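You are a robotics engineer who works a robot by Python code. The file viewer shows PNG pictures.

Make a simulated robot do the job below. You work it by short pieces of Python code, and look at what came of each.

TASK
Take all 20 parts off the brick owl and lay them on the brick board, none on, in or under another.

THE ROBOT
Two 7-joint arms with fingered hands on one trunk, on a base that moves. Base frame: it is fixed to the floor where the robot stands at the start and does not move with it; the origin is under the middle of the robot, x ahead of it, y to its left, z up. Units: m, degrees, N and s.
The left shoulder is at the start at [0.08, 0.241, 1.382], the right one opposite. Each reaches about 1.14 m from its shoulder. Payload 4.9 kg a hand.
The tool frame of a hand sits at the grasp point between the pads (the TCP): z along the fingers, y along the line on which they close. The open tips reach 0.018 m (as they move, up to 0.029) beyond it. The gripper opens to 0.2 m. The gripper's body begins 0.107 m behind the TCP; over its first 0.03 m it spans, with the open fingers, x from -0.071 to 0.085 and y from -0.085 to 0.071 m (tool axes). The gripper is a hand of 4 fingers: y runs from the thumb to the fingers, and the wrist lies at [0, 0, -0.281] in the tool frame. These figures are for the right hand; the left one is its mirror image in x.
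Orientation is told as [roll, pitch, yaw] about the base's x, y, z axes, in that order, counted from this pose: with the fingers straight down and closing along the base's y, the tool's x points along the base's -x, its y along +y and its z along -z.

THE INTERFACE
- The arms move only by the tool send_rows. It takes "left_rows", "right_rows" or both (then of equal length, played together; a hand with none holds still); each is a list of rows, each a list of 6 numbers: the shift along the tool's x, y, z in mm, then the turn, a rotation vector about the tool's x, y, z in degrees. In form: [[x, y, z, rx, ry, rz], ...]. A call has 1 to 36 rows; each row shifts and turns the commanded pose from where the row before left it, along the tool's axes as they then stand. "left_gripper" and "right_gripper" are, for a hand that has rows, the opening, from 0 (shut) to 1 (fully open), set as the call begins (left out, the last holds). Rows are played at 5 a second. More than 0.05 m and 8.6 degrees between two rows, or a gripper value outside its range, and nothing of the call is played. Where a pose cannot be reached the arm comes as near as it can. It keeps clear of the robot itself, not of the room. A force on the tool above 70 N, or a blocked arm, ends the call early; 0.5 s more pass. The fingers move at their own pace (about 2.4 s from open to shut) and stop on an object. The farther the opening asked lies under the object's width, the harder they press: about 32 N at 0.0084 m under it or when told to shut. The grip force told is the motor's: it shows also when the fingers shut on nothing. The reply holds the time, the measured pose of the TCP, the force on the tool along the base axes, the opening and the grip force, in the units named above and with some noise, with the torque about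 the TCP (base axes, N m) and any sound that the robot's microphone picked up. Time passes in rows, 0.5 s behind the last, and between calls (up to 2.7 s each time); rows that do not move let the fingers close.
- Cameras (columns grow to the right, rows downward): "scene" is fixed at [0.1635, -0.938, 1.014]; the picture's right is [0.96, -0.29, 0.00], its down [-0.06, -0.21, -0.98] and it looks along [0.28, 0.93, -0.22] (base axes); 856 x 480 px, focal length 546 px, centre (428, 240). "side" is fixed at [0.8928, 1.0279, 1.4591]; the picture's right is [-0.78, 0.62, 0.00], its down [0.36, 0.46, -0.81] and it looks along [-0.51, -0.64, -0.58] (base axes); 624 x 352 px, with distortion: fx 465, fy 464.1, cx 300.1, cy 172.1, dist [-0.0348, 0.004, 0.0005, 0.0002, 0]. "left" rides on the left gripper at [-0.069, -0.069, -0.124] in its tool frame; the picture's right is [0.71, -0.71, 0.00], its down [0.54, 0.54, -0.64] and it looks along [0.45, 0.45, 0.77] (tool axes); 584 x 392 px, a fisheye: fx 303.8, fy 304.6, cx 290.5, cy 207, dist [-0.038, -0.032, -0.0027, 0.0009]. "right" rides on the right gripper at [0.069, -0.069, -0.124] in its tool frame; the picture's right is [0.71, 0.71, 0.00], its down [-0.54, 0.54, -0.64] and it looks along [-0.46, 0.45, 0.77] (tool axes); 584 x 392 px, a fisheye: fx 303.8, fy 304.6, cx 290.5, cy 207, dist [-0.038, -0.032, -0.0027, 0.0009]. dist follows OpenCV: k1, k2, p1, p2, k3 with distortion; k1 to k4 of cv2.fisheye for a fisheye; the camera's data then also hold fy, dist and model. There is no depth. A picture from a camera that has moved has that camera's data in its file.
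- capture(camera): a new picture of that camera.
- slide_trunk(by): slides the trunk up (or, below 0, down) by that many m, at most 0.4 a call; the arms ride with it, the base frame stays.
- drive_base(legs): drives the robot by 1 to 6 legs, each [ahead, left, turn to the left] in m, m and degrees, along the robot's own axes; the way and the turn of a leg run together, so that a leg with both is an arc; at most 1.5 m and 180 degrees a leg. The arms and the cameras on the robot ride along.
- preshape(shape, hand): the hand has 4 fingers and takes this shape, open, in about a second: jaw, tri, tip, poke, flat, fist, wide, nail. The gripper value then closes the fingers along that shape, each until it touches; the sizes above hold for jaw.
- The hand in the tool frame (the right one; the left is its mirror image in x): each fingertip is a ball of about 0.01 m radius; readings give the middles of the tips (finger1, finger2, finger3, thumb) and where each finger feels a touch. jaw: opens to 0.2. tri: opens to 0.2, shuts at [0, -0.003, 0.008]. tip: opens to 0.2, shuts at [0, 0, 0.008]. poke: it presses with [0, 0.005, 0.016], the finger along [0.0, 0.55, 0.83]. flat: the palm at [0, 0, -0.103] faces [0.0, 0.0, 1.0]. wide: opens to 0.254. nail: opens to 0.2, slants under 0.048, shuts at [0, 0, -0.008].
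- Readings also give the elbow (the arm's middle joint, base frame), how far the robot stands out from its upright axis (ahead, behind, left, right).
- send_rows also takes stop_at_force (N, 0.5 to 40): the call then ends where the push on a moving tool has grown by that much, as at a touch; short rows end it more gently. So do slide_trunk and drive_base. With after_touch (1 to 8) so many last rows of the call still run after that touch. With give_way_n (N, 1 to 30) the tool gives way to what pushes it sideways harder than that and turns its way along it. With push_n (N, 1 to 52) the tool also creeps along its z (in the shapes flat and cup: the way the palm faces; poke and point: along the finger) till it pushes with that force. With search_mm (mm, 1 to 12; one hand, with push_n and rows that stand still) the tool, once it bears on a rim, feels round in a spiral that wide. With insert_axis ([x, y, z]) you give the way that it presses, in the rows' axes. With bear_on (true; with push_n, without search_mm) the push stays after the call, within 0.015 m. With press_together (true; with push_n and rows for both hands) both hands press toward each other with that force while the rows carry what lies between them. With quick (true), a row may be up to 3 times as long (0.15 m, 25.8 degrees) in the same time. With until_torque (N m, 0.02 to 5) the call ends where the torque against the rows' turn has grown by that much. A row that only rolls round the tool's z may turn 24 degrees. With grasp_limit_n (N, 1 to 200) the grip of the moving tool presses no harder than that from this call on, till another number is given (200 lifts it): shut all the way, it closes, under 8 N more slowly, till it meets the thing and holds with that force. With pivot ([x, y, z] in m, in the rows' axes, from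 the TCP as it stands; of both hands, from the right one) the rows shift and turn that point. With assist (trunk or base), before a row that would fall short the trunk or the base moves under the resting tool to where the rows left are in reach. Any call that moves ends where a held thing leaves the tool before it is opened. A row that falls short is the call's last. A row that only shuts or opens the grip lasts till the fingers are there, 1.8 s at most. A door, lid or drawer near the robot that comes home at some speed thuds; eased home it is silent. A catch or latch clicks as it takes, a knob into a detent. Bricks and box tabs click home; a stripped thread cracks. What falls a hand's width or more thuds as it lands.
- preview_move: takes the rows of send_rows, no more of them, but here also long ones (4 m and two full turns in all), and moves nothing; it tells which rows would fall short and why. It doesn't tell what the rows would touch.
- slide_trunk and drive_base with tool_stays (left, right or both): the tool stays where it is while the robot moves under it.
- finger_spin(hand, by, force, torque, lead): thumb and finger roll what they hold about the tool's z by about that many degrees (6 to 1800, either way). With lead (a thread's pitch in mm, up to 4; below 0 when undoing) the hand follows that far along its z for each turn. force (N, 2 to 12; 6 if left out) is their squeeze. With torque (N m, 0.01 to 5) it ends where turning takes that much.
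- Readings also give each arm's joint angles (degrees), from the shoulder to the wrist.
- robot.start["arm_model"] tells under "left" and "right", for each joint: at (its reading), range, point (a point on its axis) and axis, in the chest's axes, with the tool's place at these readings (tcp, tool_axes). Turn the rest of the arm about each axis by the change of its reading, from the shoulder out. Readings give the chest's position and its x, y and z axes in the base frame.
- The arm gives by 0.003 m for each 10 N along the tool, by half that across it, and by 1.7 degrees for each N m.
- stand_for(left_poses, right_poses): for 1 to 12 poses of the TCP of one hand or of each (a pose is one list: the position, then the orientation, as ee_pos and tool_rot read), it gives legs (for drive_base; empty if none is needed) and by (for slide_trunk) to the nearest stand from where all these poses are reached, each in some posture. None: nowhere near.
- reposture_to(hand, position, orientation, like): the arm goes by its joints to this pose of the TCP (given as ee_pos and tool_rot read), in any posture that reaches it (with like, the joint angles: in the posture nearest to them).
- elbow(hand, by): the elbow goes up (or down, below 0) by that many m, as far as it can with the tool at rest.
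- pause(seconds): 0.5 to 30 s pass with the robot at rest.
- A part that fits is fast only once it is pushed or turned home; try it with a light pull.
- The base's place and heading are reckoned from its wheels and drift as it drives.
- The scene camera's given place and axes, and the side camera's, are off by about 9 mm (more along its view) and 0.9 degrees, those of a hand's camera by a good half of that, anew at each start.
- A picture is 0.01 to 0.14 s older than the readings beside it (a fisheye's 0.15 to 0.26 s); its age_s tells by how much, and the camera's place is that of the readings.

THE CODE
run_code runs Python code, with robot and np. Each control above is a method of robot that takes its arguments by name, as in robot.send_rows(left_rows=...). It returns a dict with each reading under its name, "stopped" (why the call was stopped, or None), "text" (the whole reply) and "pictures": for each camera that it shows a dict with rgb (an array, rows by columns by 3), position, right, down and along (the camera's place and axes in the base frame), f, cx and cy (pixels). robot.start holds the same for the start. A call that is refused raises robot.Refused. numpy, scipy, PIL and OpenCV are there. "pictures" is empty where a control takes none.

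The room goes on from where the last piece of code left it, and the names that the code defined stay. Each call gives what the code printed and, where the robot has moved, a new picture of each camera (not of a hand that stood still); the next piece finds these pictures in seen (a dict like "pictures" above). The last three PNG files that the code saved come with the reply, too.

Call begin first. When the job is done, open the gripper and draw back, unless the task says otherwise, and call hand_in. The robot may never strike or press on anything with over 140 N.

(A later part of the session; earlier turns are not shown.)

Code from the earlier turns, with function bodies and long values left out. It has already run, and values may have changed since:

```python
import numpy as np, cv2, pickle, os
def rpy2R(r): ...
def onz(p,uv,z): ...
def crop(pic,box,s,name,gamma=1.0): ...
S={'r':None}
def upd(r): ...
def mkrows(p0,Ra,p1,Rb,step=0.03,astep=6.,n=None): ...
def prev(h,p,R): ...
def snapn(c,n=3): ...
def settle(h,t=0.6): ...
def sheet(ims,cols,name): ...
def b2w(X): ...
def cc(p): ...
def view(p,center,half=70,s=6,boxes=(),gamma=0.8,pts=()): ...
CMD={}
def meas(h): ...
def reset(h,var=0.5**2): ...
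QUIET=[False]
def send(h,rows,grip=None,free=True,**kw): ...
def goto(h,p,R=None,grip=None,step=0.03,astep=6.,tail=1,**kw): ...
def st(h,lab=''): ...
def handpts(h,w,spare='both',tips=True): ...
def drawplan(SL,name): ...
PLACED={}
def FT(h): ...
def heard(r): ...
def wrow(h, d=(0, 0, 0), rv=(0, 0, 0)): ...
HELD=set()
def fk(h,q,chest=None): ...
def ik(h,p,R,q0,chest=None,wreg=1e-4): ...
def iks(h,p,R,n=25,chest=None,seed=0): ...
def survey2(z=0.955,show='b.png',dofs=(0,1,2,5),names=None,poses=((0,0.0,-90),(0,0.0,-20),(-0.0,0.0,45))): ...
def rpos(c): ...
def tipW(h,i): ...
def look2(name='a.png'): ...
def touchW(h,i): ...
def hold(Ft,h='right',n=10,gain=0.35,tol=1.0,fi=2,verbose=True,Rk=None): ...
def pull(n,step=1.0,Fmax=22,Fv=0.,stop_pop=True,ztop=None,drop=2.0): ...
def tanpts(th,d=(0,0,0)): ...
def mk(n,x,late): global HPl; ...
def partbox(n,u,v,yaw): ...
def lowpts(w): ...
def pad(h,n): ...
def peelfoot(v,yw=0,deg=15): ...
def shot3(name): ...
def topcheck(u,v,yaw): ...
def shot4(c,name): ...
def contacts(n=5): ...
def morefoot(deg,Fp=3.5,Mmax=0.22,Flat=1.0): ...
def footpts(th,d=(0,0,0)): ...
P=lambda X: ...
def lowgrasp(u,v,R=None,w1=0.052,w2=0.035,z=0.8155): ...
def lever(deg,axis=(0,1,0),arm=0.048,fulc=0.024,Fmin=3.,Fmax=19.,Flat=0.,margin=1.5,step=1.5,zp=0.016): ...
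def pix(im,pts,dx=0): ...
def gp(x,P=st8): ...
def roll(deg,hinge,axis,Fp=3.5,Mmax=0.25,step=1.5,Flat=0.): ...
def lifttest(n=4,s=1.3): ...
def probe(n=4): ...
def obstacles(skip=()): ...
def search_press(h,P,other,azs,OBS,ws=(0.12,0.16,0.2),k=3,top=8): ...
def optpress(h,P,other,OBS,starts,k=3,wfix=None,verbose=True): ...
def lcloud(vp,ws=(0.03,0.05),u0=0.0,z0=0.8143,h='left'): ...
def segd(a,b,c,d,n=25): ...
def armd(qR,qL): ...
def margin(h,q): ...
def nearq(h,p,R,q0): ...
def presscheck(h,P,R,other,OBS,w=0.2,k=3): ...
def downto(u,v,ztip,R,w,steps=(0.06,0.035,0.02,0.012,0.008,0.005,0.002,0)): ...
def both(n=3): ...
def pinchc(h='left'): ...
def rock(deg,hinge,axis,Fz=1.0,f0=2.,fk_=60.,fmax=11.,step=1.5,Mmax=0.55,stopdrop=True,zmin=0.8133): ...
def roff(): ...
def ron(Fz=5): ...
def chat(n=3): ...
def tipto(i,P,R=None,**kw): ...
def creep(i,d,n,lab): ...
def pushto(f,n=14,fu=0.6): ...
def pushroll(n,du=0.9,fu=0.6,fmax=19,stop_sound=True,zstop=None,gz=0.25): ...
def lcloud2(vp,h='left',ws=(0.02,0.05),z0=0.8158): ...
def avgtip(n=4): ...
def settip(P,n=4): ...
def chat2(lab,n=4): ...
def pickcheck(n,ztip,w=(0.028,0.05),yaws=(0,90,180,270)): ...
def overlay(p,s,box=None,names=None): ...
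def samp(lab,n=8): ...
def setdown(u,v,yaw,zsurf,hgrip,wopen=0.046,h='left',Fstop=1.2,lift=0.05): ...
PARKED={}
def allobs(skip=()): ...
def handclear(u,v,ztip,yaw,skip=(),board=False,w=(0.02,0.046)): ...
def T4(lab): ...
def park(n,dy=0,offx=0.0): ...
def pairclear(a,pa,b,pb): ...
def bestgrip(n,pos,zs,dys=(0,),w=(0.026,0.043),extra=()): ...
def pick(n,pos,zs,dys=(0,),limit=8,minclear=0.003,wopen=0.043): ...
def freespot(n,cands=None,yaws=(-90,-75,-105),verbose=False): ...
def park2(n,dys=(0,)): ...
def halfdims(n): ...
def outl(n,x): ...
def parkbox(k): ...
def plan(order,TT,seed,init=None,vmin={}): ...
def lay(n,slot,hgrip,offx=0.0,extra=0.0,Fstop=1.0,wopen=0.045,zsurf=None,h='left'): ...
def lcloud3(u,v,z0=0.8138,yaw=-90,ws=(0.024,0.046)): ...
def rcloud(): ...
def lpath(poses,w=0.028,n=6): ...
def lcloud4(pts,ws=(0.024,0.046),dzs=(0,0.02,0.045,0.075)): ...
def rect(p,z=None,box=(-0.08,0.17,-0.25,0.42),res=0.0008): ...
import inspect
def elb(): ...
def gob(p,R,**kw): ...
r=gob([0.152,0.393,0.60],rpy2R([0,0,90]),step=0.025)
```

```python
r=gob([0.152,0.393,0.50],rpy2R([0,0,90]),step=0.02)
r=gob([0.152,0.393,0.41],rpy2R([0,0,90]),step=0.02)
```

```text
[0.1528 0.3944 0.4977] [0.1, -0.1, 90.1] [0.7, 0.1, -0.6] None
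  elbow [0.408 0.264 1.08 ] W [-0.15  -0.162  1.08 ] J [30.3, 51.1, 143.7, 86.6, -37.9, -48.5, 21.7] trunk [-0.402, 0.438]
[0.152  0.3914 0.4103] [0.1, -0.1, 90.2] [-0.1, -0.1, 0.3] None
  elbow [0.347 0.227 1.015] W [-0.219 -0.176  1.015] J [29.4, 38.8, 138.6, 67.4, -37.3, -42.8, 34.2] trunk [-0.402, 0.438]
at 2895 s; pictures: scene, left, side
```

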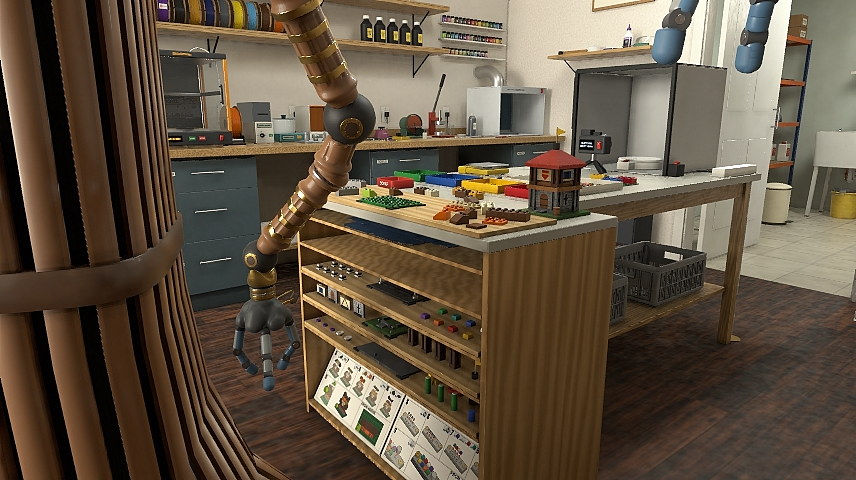

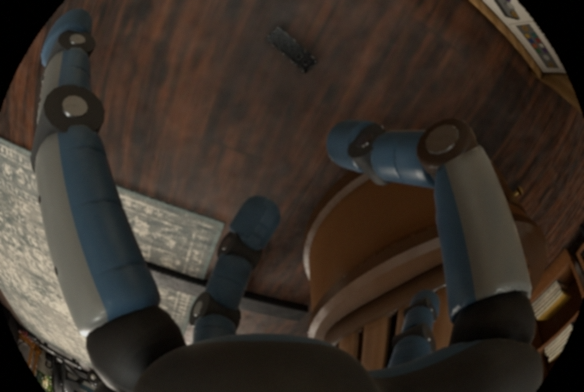

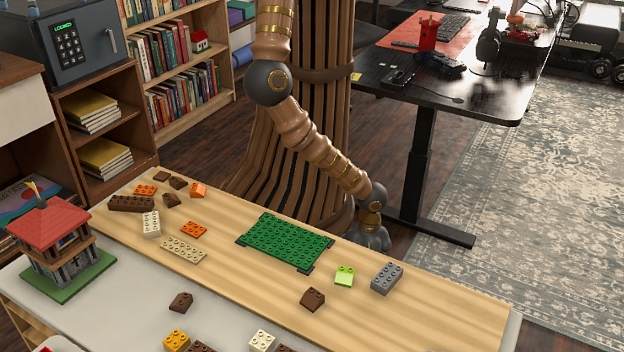

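```python
r=gob([0.152,0.393,0.39],rpy2R([0,0,90]),step=0.02)
r=robot.slide_trunk(by=-0.15); upd(r); print(r['stopped'],r['left_ee_pos'],r['right_ee_pos'],r['stands out'],r['chest position']); elb()
```

```text
[0.1522 0.3935 0.3907] [-0.3, 0.0, 89.5] [-0.1, 0.0, 0.2] None
  elbow [0.332 0.231 1.007] W [-0.233 -0.167  1.007] J [31.5, 36.4, 136.8, 62.0, -38.2, -40.9, 35.9] trunk [-0.402, 0.438]
None [0.152, 0.3929, 0.2413] [0.6172, -0.564, 0.9322] [0.671, 0.3, 0.717, 0.741] [0.0631, -0.1655, 1.2331]
  elbow [0.328 0.23  0.855] W [-0.236 -0.166  0.855] J [31.6, 36.5, 137.0, 62.1, -38.1, -40.9, 35.6] trunk [-0.252, 0.588]
at 2899 s; pictures: scene, right, left, side
```

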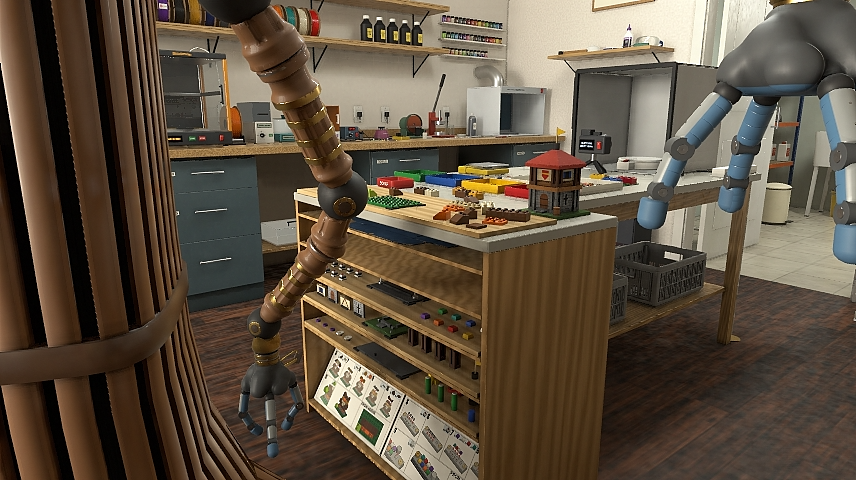

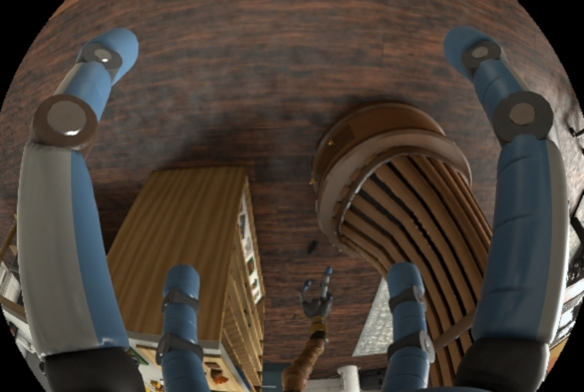

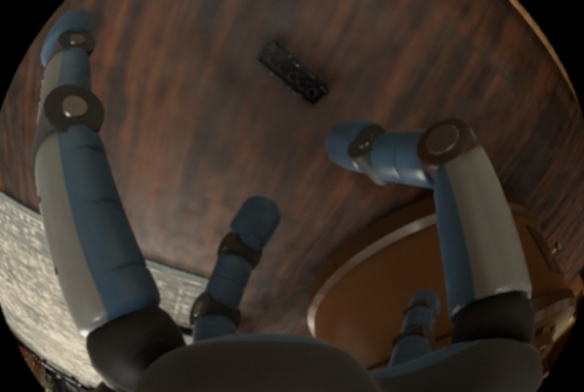

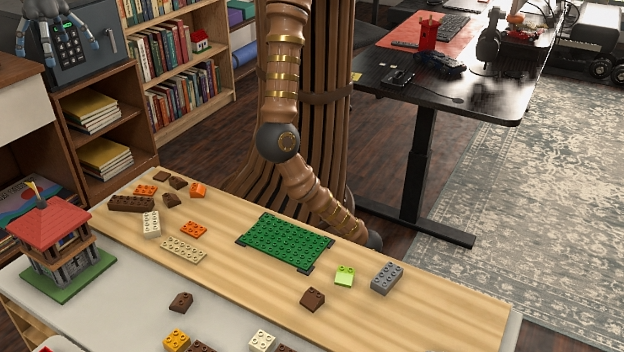

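```python
r=robot.slide_trunk(by=-0.16); upd(r); print(r['stopped'],r['left_ee_pos'],r['right_ee_pos'],r['stands out'],r['chest position']); elb()
settle('left',0.8); reset('left'); reset('right'); st('left')
qf=snapn('left',4)
im=crop(qf,(200,20,400,200),5,'m2.png',0.5)
```

```text
None [0.1529, 0.3953, 0.0806] [0.6162, -0.5635, 0.7737] [0.671, 0.3, 0.718, 0.741] [0.0612, -0.1641, 1.0746]
  elbow [0.33  0.228 0.695] W [-0.235 -0.169  0.695] J [31.6, 36.5, 137.0, 62.1, -38.2, -40.8, 35.7] trunk [-0.092, 0.748]
 t=2901.9 cmd=[-344.7   48.7   80.2] W=[-344.7   48.7   80.2] rpy=[-0.2 -0.  69.3] F=[ 0.  -0.   0.2] T=[0.   0.01 0.02] w=44.1 g=0.0 touch=None
at 2902 s; pictures: scene, right, left, side, m2.png
```

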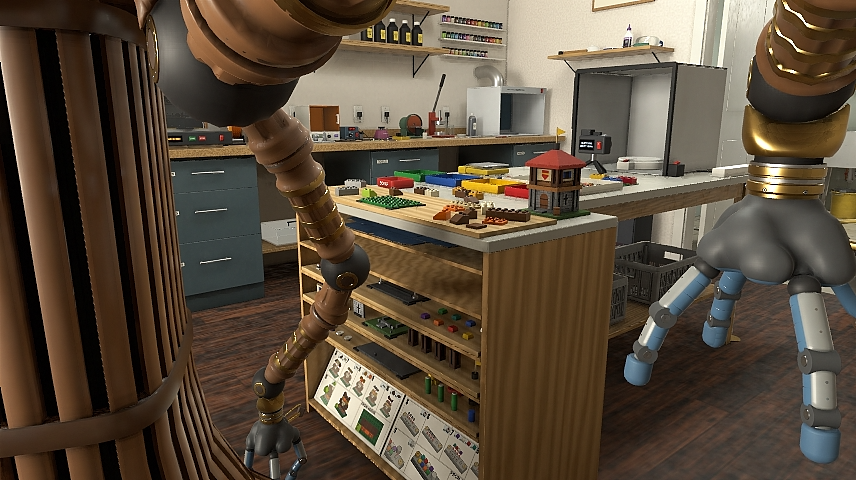

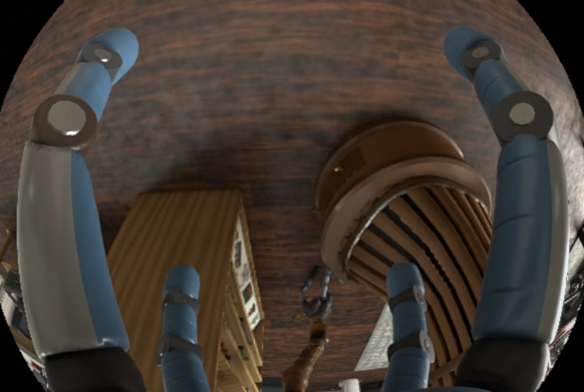

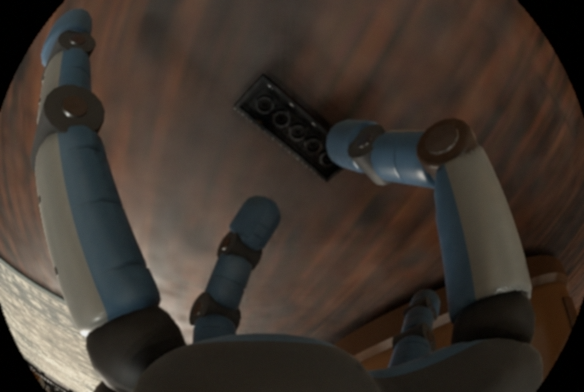

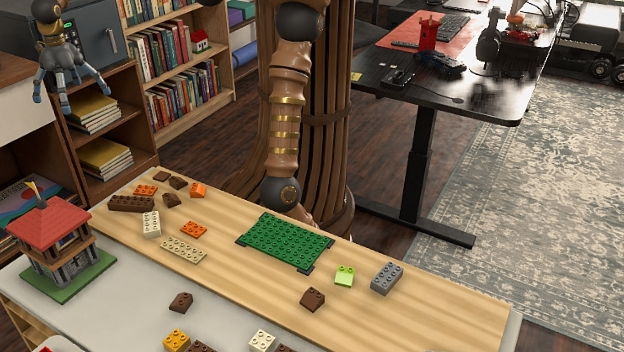

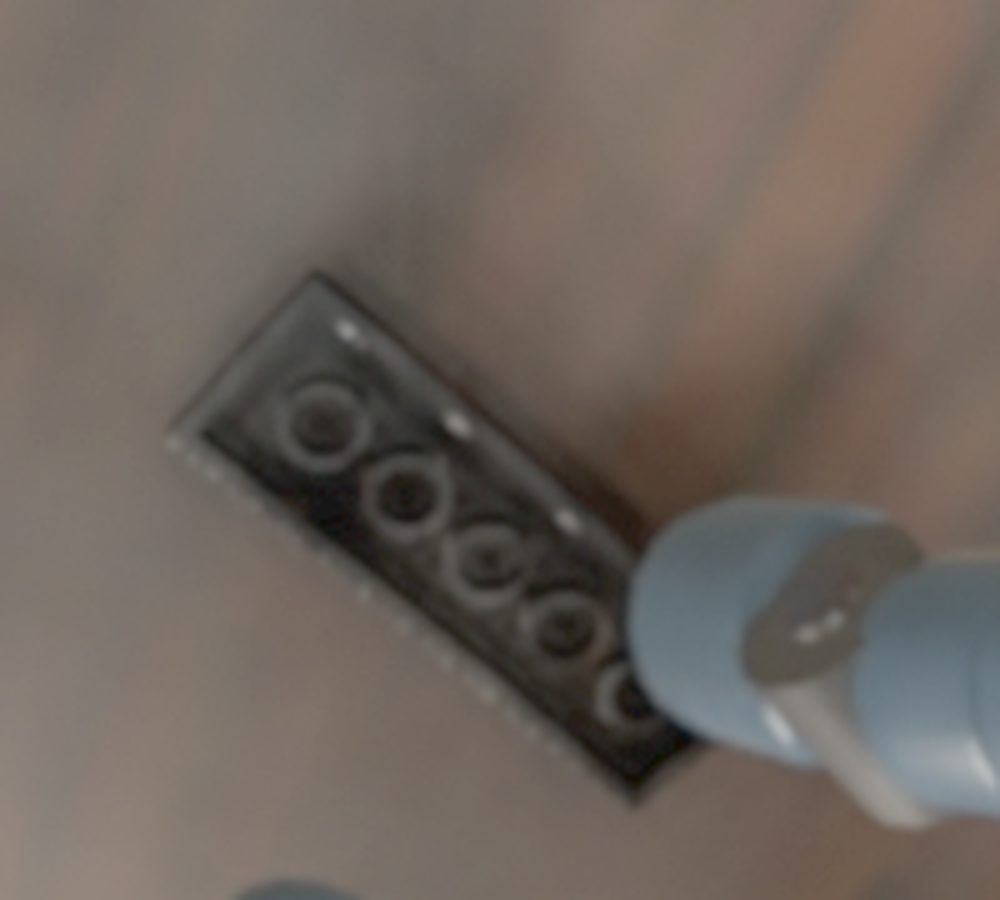

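```python
q=cc(qf)
C=[(316,272),(168,436),(636,803)]
P=[onz(q,(200+x/5-0.5,20+y/5-0.5),0.0098)[0] for x,y in C]
for p in P: print(np.round(p,4))
print('w',np.linalg.norm(P[0]-P[1]),'l',np.linalg.norm(P[2]-P[1]))
d=P[1]-P[2]; print('axis',np.degrees(np.arctan2(d[1],d[0])))
cF=(P[0]+P[2])/2; print('centre',cF)
T=[onz(q,(200+x/5-0.5,20+y/5-0.5),0.0098)[0] for x,y in [(323,425),(405,493),(487,563),(566,628)]]
print(np.round(T,4))
r=robot.preshape(shape='nail',hand='left'); upd(r); print(r['left_grip_width'],r['left_fingertips'])
r=send('left',[[0]*6]*10,grip=0.042/0.2); print(r['left_grip_width'],r['left_fingertips'])
```

```text
[0.1664 0.4405 0.0098]
[0.1345 0.4396 0.0098]
[0.1376 0.3453 0.0098]
w 0.03192773485943161 l 0.09435096601541597
axis 91.91996017299995
centre [0.152  0.3929 0.0098]
[[0.1504 0.4245 0.0098]
 [0.1506 0.4089 0.0098]
 [0.1508 0.3927 0.0098]
 [0.1514 0.3766 0.0098]]
0.1897 [[-0.1467, 0.0001, -0.0128], [0.0003, 0.1078, 0.0088], [0.1429, 0.0007, -0.0108], [0.0009, -0.1093, 0.0089]]
0.0419 [[-0.1431, -0.0004, -0.011], [0.0002, 0.03, -0.0082], [0.1453, 0.0004, -0.013], [-0.0003, -0.0314, -0.0078]]
at 2909 s; pictures: scene, side
```

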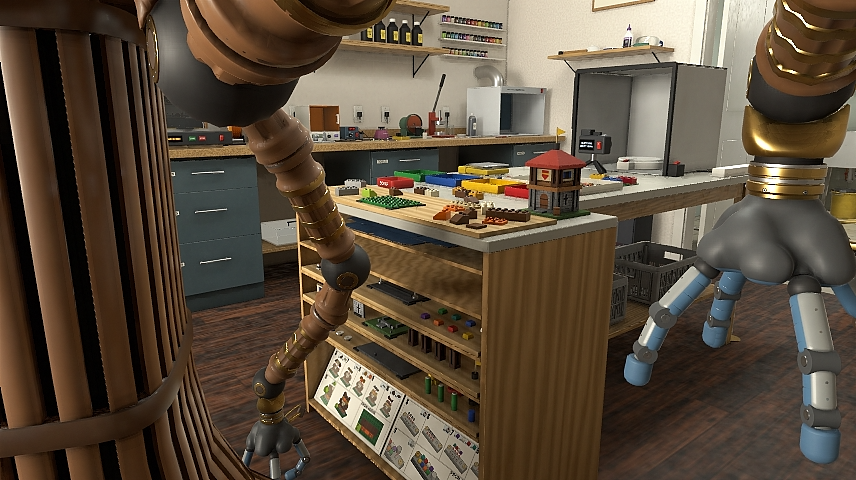

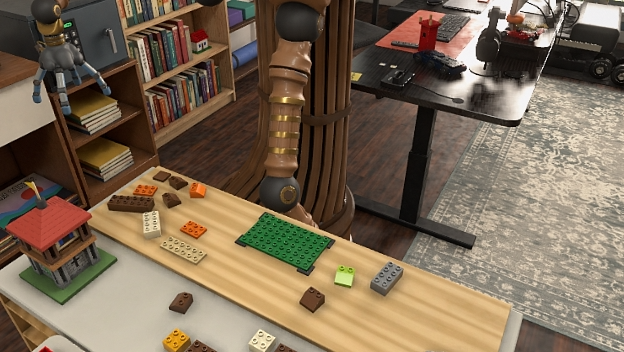

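```python
cF=np.array([0.1512,0.3928,0.0]); RF=rpy2R([0,0,91.3])
r=gob([cF[0],cF[1],0.06],RF,step=0.01)
r=gob([cF[0],cF[1],0.035],RF,step=0.008)
settle('left',0.6); st('left')
qf=snapn('left',4)
def boxpts(c,yaw,a,b,z):
    cy,sy=np.cos(np.radians(yaw)),np.sin(np.radians(yaw)); return [np.array([c[0]+cy*i*a-sy*j*b,c[1]+sy*i*a+cy*j*b,z]) for i,j in ((1,1),(1,-1),(-1,-1),(-1,1))]
p,R=meas('left'); tips=[p+R@np.array(t) for t in S['r']['left_fingertips']]
view(qf,np.r_[cF[:2],0.01],110,4.5,gamma=0.55,pts=boxpts(cF,91.3,0.048,0.016,0.0098)+[tips[1],tips[3]]).save('m3.png')
```

```text
[0.1535 0.3919 0.0596] [0.0, 0.3, 91.5] [0.1, -1.0, -0.2] None
  elbow [0.307 0.217 0.685] W [-0.261 -0.171  0.685] J [31.6, 32.7, 133.5, 56.0, -38.7, -39.1, 43.4] trunk [-0.092, 0.748]
[0.1512 0.3925 0.034 ] [0.0, 0.2, 91.4] [0.4, 0.8, 0.2] None
  elbow [0.277 0.22  0.671] W [-0.287 -0.158  0.671] J [36.6, 29.3, 129.0, 47.1, -41.6, -35.2, 47.8] trunk [-0.092, 0.748]
 t=2911.3 cmd=[-345.5   47.4   34.9] W=[-345.5   46.4   35. ] rpy=[-0.1  0.1 71.1] F=[-0.2  0.   0.2] T=[-0.03 -0.01  0.01] w=41.9 g=0.0 touch=None
at 2911 s; pictures: scene, left, side, m3.png
```

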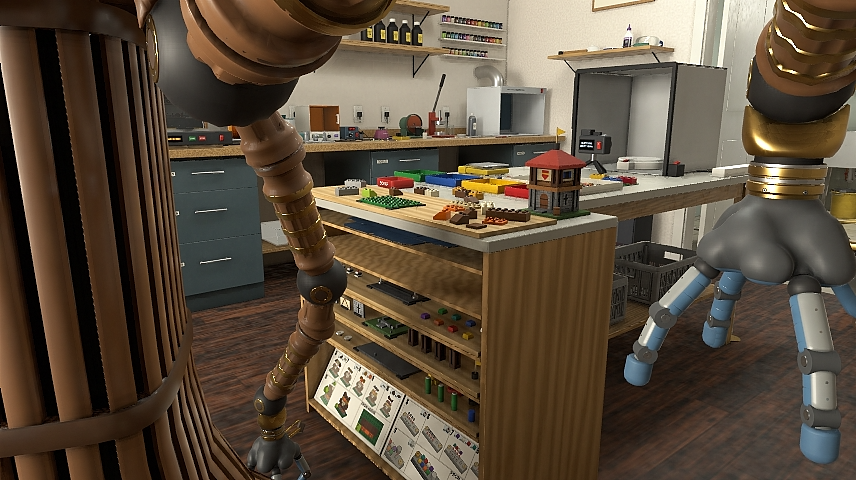

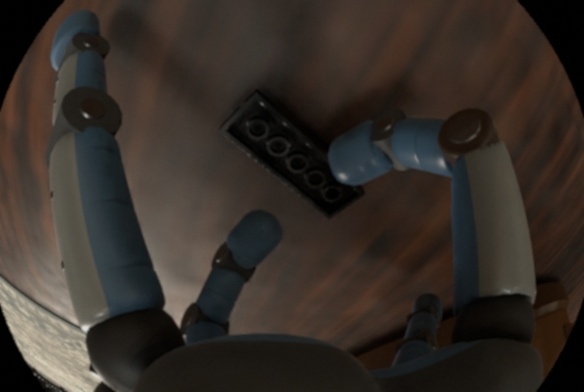

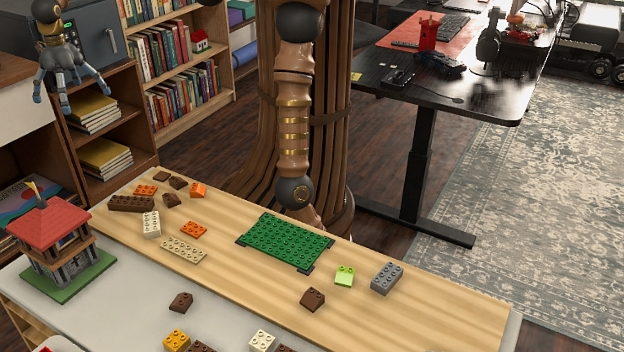

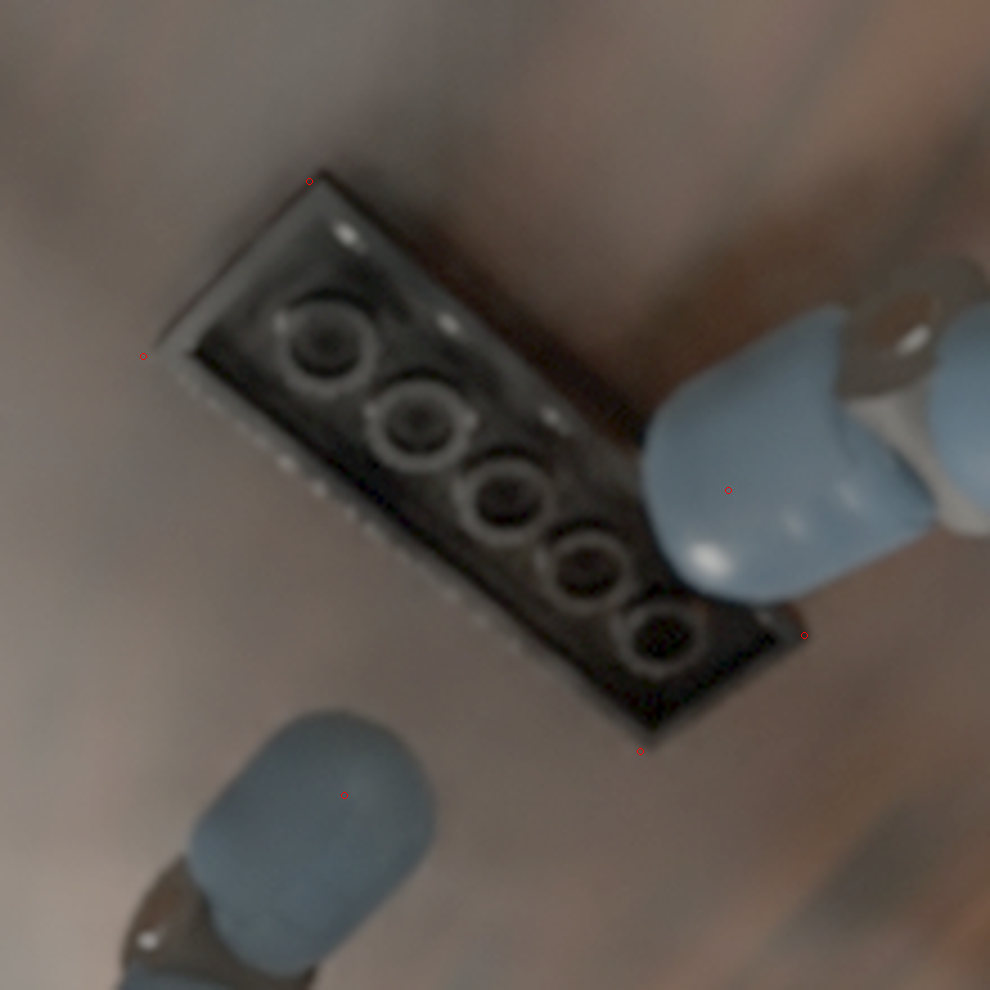

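```python
r=robot.slide_trunk(by=-0.04,tool_stays='left'); upd(r); elb(); settle('left',0.8); reset('left'); reset('right'); st('left')
cF=np.array([0.1517,0.3928,0.0])
r=gob([cF[0],cF[1],0.02],RF,step=0.005,stop_at_force=3)
r=gob([cF[0],cF[1],0.008],RF,step=0.003,stop_at_force=3)
o=[]
QUIET[0]=True
for i in range(12):
    send('left',[wrow('left',(0,0,-1.0))]+[[0]*6]*3,free=False); f=FT('left')[0][2]; o.append((round(CMD['left']['p'][2]*1000,1),round(float(f),1)))
    if f>1.5: break
QUIET[0]=False
print(o); st('left'); print(S['r'].get('left_touch'), S['r']['left_fingertips'])
qf=snapn('left',3)
p,R=meas('left'); tips=[p+R@np.array(t) for t in S['r']['left_fingertips']]
view(qf,np.r_[cF[:2],0.01],110,4.5,gamma=0.55,pts=boxpts(cF+[0.0007,0,0],91.3,0.048,0.016,0.0098)+[tips[1],tips[3]]).save('m4.png')
```

```text
elbow [0.324 0.214 0.65 ] W [-0.245 -0.18   0.65 ] J [29.1, 34.5, 135.3, 60.8, -37.2, -41.3, 41.1] trunk [-0.052, 0.788]
 t=2913.4 cmd=[-345.3   46.2   35.1] W=[-345.3   46.2   35.1] rpy=[-0.   0.1 71.1] F=[0.3 0.1 0.3] T=[0.01 0.02 0.02] w=41.9 g=0.0 touch=None
[0.1511 0.3919 0.0195] [0.0, 0.2, 91.5] [0.7, 0.5, 0.2] None
  elbow [0.306 0.217 0.644] W [-0.261 -0.171  0.644] J [31.7, 32.5, 133.0, 55.7, -38.6, -39.2, 43.6] trunk [-0.052, 0.788]
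[0.1517 0.3934 0.008 ] [-0.1, -0.5, 91.4] [-1.0, 0.1, 0.5] None
  elbow [0.293 0.215 0.635] W [-0.275 -0.168  0.635] J [33.4, 31.0, 131.5, 52.0, -39.0, -37.1, 44.9] trunk [-0.052, 0.788]
[(np.float64(6.9), -0.0), (np.float64(5.9), 0.0), (np.float64(4.9), -0.5), (np.float64(3.9), -0.1), (np.float64(2.9), -0.3), (np.float64(1.9), -0.1), (np.float64(0.9), 2.5)]
 t=2922.3 cmd=[-345.    47.8    0.9] W=[-345.5   48.7    1.6] rpy=[-0.2 -0.4 71.1] F=[ 0.6 -1.1  2.5] T=[-0.   -0.04  0.  ] w=42.0 g=0.0 touch=[None, [1.1, 29.7, 0.6], None, [0.4, -30.4, 1.3]]
[None, [0.0011, 0.0297, 0.0006], None, [0.0004, -0.0304, 0.0013]] [[-0.1431, -0.0004, -0.011], [0.0002, 0.03, -0.0082], [0.1453, 0.0004, -0.013], [0.0, -0.0305, -0.0076]]
at 2922 s; pictures: scene, right, left, side, m4.png
```

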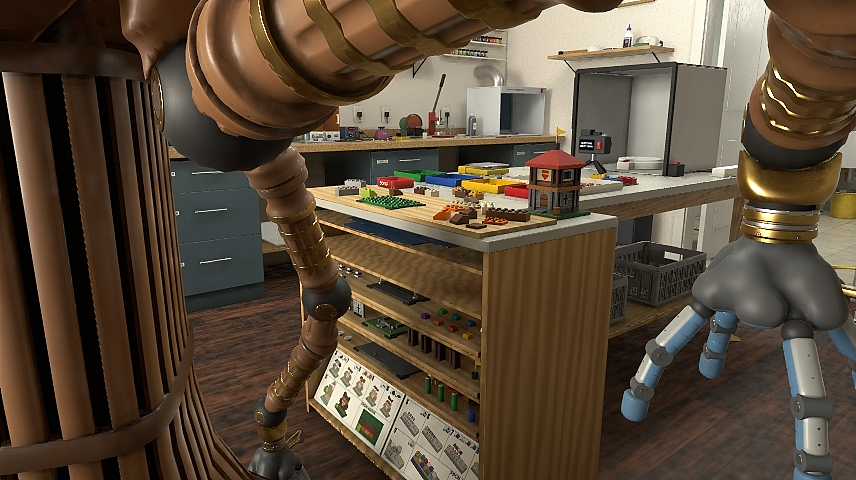

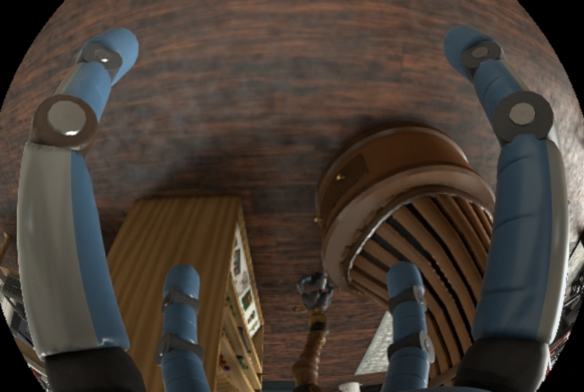

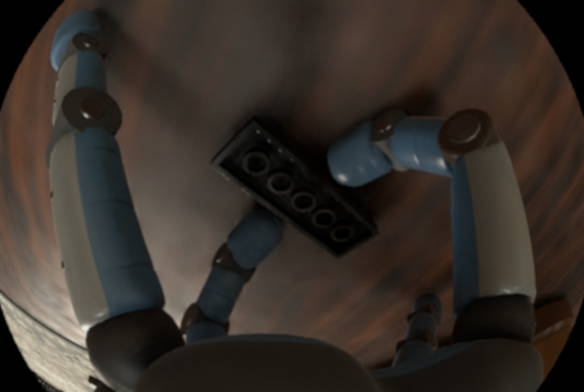

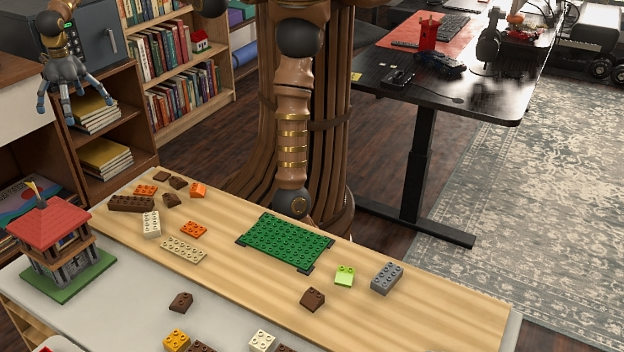

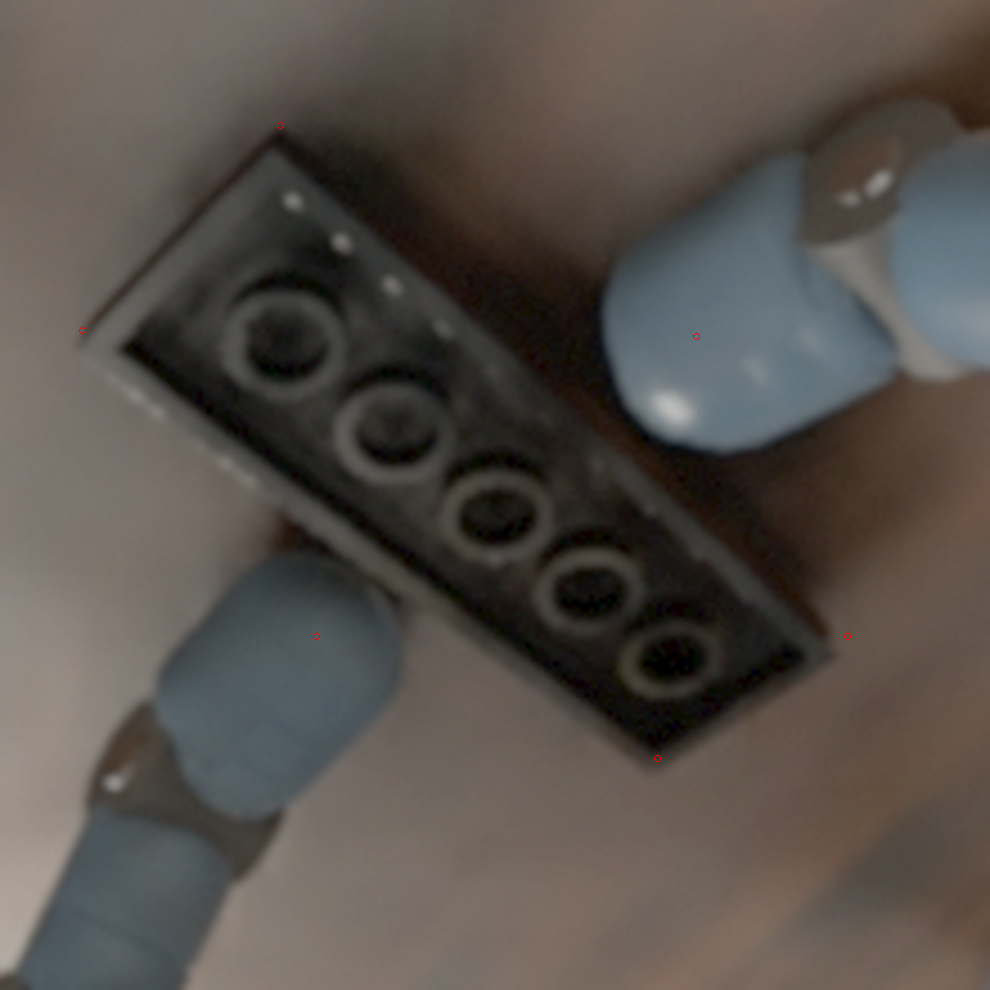

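```python
r=send('left',[[0]*6]*8,grip=0.0,grasp_limit_n=5,push_n=3,free=False); st('left'); print(r['left_fingertips'],heard(r))
r=settle('left',0.5); st('left')
qf=snapn('left',3)
p,R=meas('left'); tips=[p+R@np.array(t) for t in S['r']['left_fingertips']]
view(qf,np.r_[cF[:2],0.01],110,4.5,gamma=0.55,pts=boxpts(cF+[0.0007,0,0],91.3,0.048,0.016,0.0098)+[tips[1],tips[3]]).save('m5.png')
```

```text
t=2924.1 cmd=[-345.4   49.     2.3] W=[-345.4   49.     2.3] rpy=[-0.1 -0.4 71.1] F=[-0.1  0.1  3.6] T=[-0.08  0.02  0.  ] w=29.3 g=4.8 touch=[[-135.7, -0.1, 3.2], [0.0, 15.0, -9.5], [138.4, 0.6, 1.0], [0.6, -16.5, -7.3]]
[[-0.1358, -0.0003, -0.005], [-0.0001, 0.0246, -0.0098], [0.138, 0.0, -0.0058], [-0.0001, -0.0234, -0.0084]] []
 t=2924.6 cmd=[-345.4   49.     2.3] W=[-345.1   49.2    3.5] rpy=[-0.1 -0.3 71.1] F=[0.  0.1 6.1] T=[-0.04  0.04  0.02] w=29.3 g=5.3 touch=[[-134.6, 0.0, 3.7], [0.4, 16.5, -9.5], [135.6, 0.2, 2.2], [-0.7, -15.8, -8.3]]
at 2925 s; pictures: scene, left, side, m5.png
```

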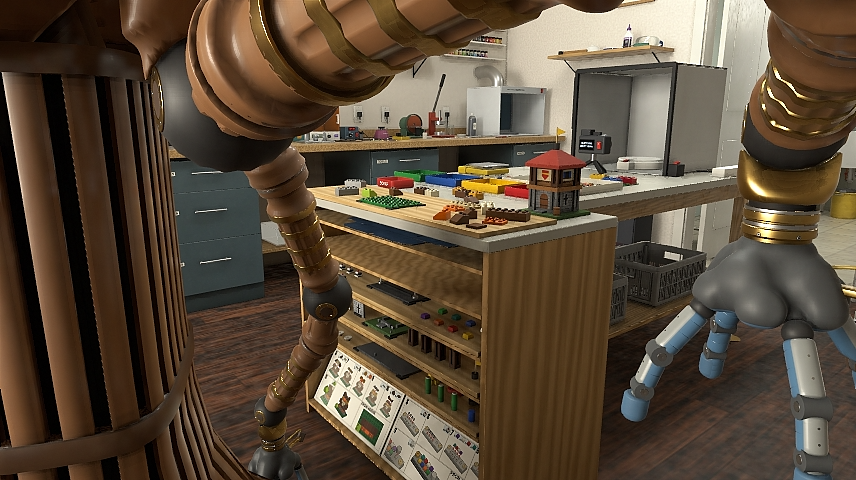

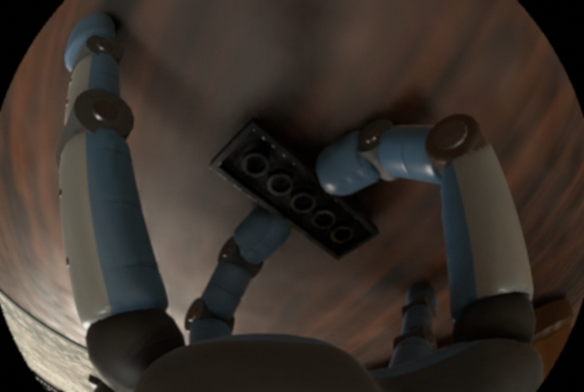

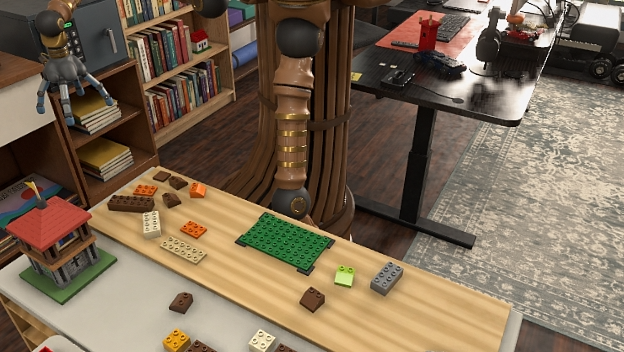

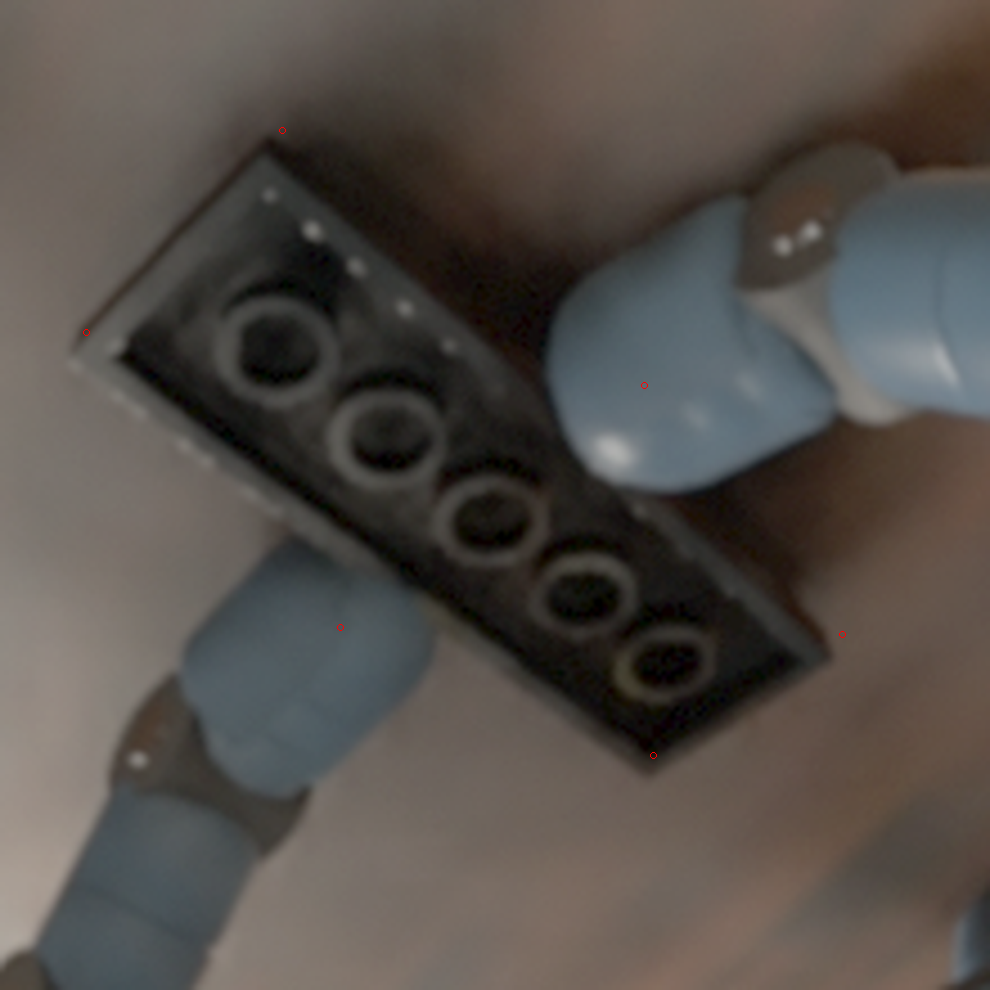

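```python
r=send('left',[wrow('left',(0,0,4))]*2+[wrow('left',(0,0,8))]*3+[[0]*6]*3,free=False); st('left'); print(r['left_fingertips'],heard(r))
r=settle('left',1.0); st('left'); print(r['left_fingertips'],heard(r))
qf=snapn('left',3)
p,R=meas('left'); tips=[p+R@np.array(t) for t in S['r']['left_fingertips']]
zz=(tips[1][2]+tips[3][2])/2
view(qf,np.r_[cF[:2],zz],110,4.5,gamma=0.55,pts=boxpts(p,91.3,0.048,0.016,zz)+[tips[1],tips[3]]).save('m6.png')
```

```text
t=2926.3 cmd=[-345.4   49.    34.3] W=[-344.6   48.2   31.8] rpy=[-0.1 -0.3 71.1] F=[-0.1  0.   0. ] T=[-0.01  0.    0.02] w=29.3 g=4.8 touch=[None, [0.2, 16.1, -8.9], None, [-0.1, -15.7, -8.1]]
[[-0.1283, 0.0003, -0.0002], [-0.0001, 0.0246, -0.0098], [0.1218, -0.0005, 0.0029], [-0.0001, -0.0234, -0.0084]] []
 t=2927.3 cmd=[-345.4   49.    34.3] W=[-344.8   48.2   31.8] rpy=[-0.1 -0.3 71.1] F=[ 0.   0.1 -0.1] T=[-0.01  0.03  0.01] w=29.3 g=5.1 touch=[None, [0.1, 16.1, -9.3], None, [0.2, -15.9, -8.0]]
[[-0.1283, 0.0003, -0.0002], [-0.0001, 0.0246, -0.0098], [0.1218, -0.0005, 0.0029], [-0.0001, -0.0234, -0.0084]] []
at 2927 s; pictures: scene, left, side, m6.png
```

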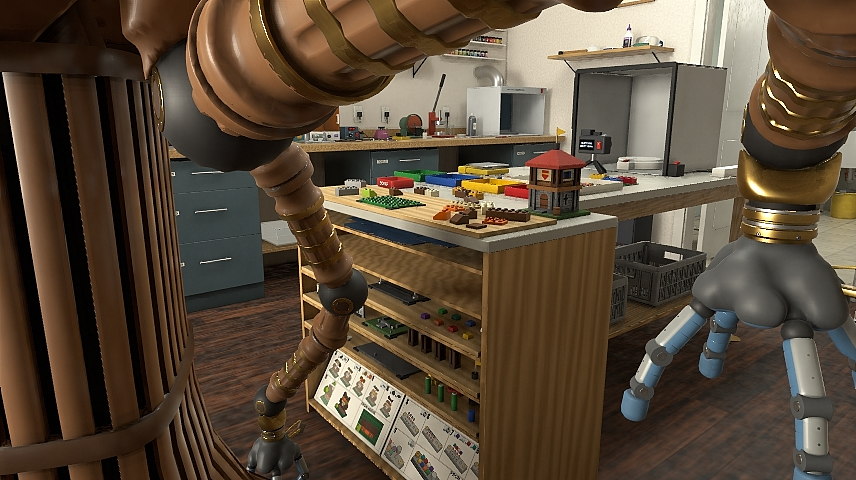

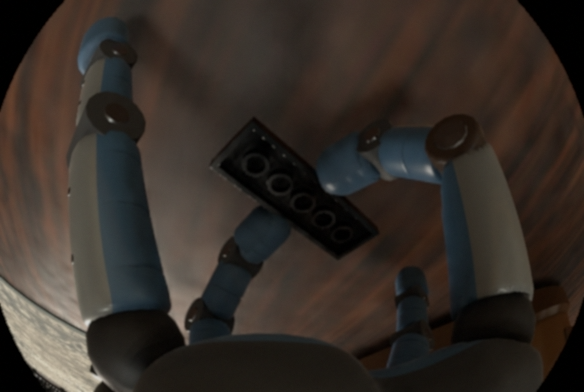

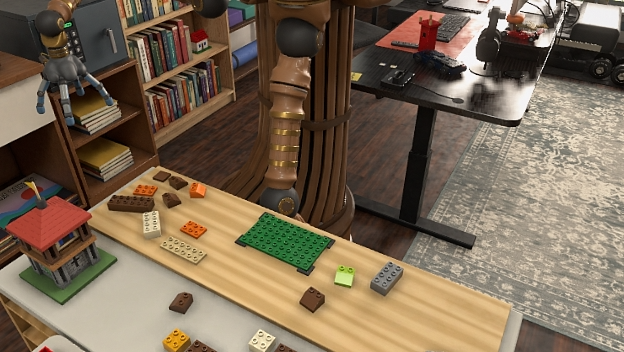

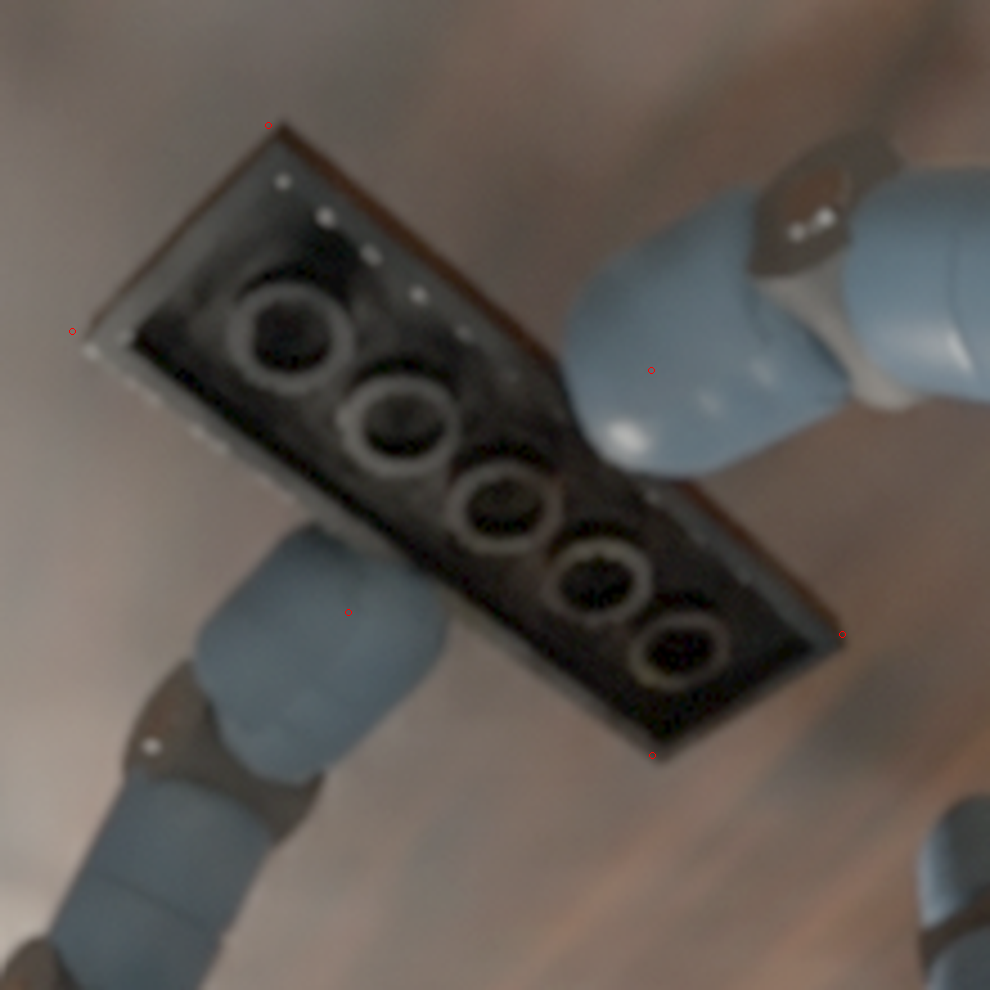

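```python
q0=qf
r=settle('left',6.0); st('left'); print(r['left_fingertips'],heard(r))
q1=snapn('left',3)
a=np.asarray(q0['rgb'],float)[110:270,200:390]; b=np.asarray(q1['rgb'],float)[110:270,200:390]; print('diff',np.abs(a-b).mean())
t=S['r'].get('left_touch')
if t and t[1] and t[3] and abs(S['r']['left_grip_width']-0.0293)<0.001:
    r=robot.slide_trunk(by=0.10); upd(r); print(r['stopped'],r['left_ee_pos'],r['left_grip_width'],r.get('left_touch'),heard(r)); elb()
    if r['left_grip_width']>0.027:
        r=robot.slide_trunk(by=0.245); upd(r); print(r['stopped'],r['left_ee_pos'],r['left_grip_width'],r.get('left_touch'),heard(r)); elb()
settle('left',0.8); reset('left'); reset('right'); st('left')
```

```text
t=2933.3 cmd=[-345.4   49.    34.3] W=[-344.7   48.2   31.8] rpy=[-0.1 -0.3 71.1] F=[-0.1  0.  -0. ] T=[0.03 0.02 0.  ] w=29.3 g=5.3 touch=[None, [-0.3, 17.6, -8.3], None, [0.1, -14.8, -9.4]]
[[-0.1283, 0.0003, -0.0002], [-0.0003, 0.0242, -0.0079], [0.1209, 0.0, 0.0042], [0.0004, -0.0228, -0.0084]] []
diff 2.68922149122807
None [0.1522, 0.3928, 0.1322] 0.0283 [None, [-0.0002, 0.0157, -0.0079], None, [0.0001, -0.0161, -0.0079]] []
  elbow [0.32  0.213 0.749] W [-0.249 -0.179  0.749] J [29.1, 33.8, 134.6, 59.8, -36.6, -40.9, 41.7] trunk [-0.152, 0.688]
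None [0.1537, 0.3941, 0.3783] 0.0274 [None, [0.0, 0.0155, -0.0078], None, [0.0005, -0.0155, -0.0077]] []
  elbow [0.321 0.211 0.989] W [-0.25  -0.182  0.989] J [28.6, 34.1, 134.9, 60.7, -36.3, -41.3, 41.3] trunk [-0.397, 0.443]
 t=2939.5 cmd=[-344.6   47.9  377.8] W=[-344.6   47.9  377.8] rpy=[-0.1 -0.3 71.1] F=[-0.  -0.2 -0.3] T=[-0.    0.02 -0.02] w=27.4 g=4.8 touch=[None, [0.0, 15.9, -8.0], None, [0.0, -17.0, -8.7]]
at 2939 s; pictures: scene, right, left, side
```

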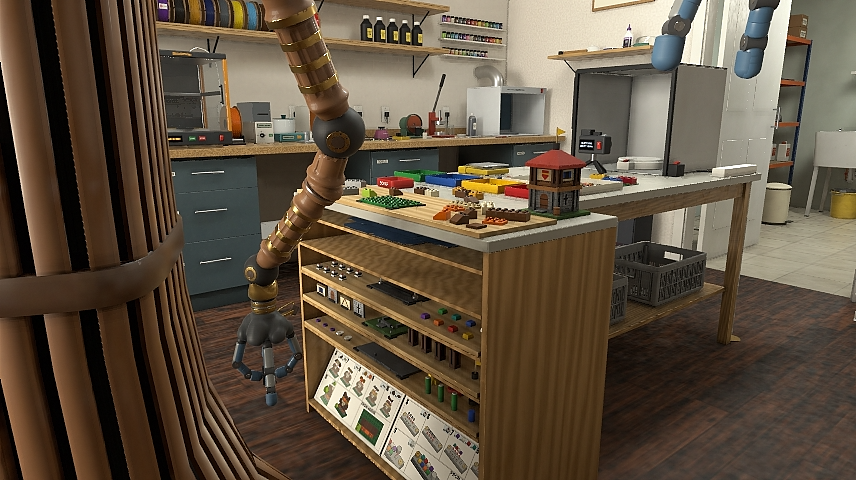

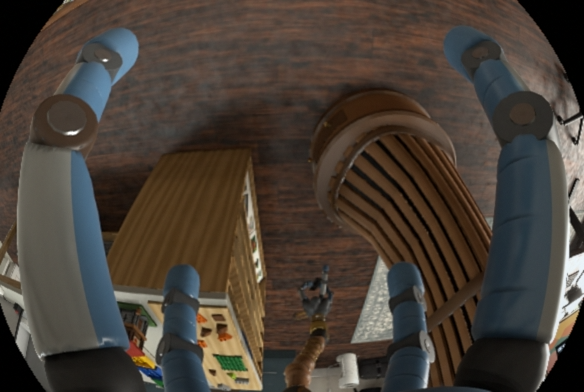

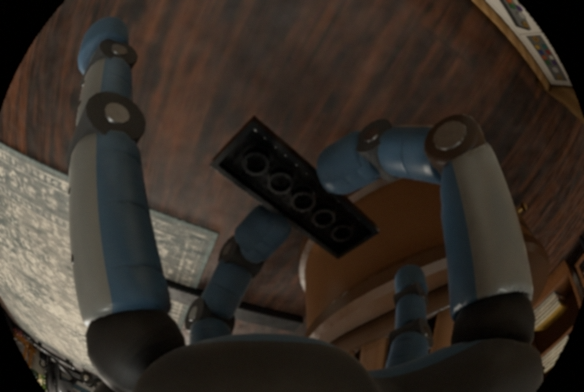

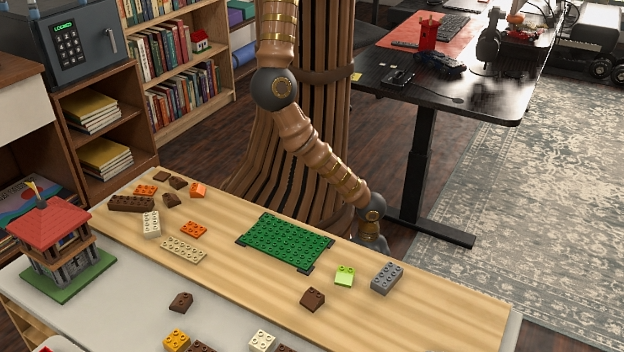

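```python
box=(200,100,400,280)
sheet([crop(q0,box,3,None,0.5),crop(q1,box,3,None,0.5),crop(seen['left'],box,3,None,0.5)],3,'m7.png')
print(S['r']['left_fingertips'])
print(PLACED); print(PARKED); print(HELD)
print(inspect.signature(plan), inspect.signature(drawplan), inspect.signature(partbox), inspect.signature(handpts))
```

```text
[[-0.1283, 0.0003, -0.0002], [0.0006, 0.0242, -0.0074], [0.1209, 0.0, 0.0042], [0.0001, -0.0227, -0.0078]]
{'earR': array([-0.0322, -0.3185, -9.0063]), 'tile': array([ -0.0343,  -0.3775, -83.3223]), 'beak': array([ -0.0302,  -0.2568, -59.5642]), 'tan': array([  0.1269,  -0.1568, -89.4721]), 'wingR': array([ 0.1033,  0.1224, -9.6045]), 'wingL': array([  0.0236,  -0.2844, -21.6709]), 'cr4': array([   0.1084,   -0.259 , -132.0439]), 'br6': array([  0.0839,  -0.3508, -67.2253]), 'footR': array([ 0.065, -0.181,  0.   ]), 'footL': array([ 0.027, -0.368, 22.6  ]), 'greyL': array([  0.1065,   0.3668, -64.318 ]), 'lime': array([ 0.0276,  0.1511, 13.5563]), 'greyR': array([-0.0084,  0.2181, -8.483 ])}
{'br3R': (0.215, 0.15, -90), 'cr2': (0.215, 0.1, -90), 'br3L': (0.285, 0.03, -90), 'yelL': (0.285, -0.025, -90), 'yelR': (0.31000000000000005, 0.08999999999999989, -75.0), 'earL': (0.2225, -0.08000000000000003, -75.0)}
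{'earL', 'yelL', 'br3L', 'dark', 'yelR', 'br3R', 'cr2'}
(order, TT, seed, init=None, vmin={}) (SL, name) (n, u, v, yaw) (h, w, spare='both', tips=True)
at 2939 s; pictures: m7.png
```

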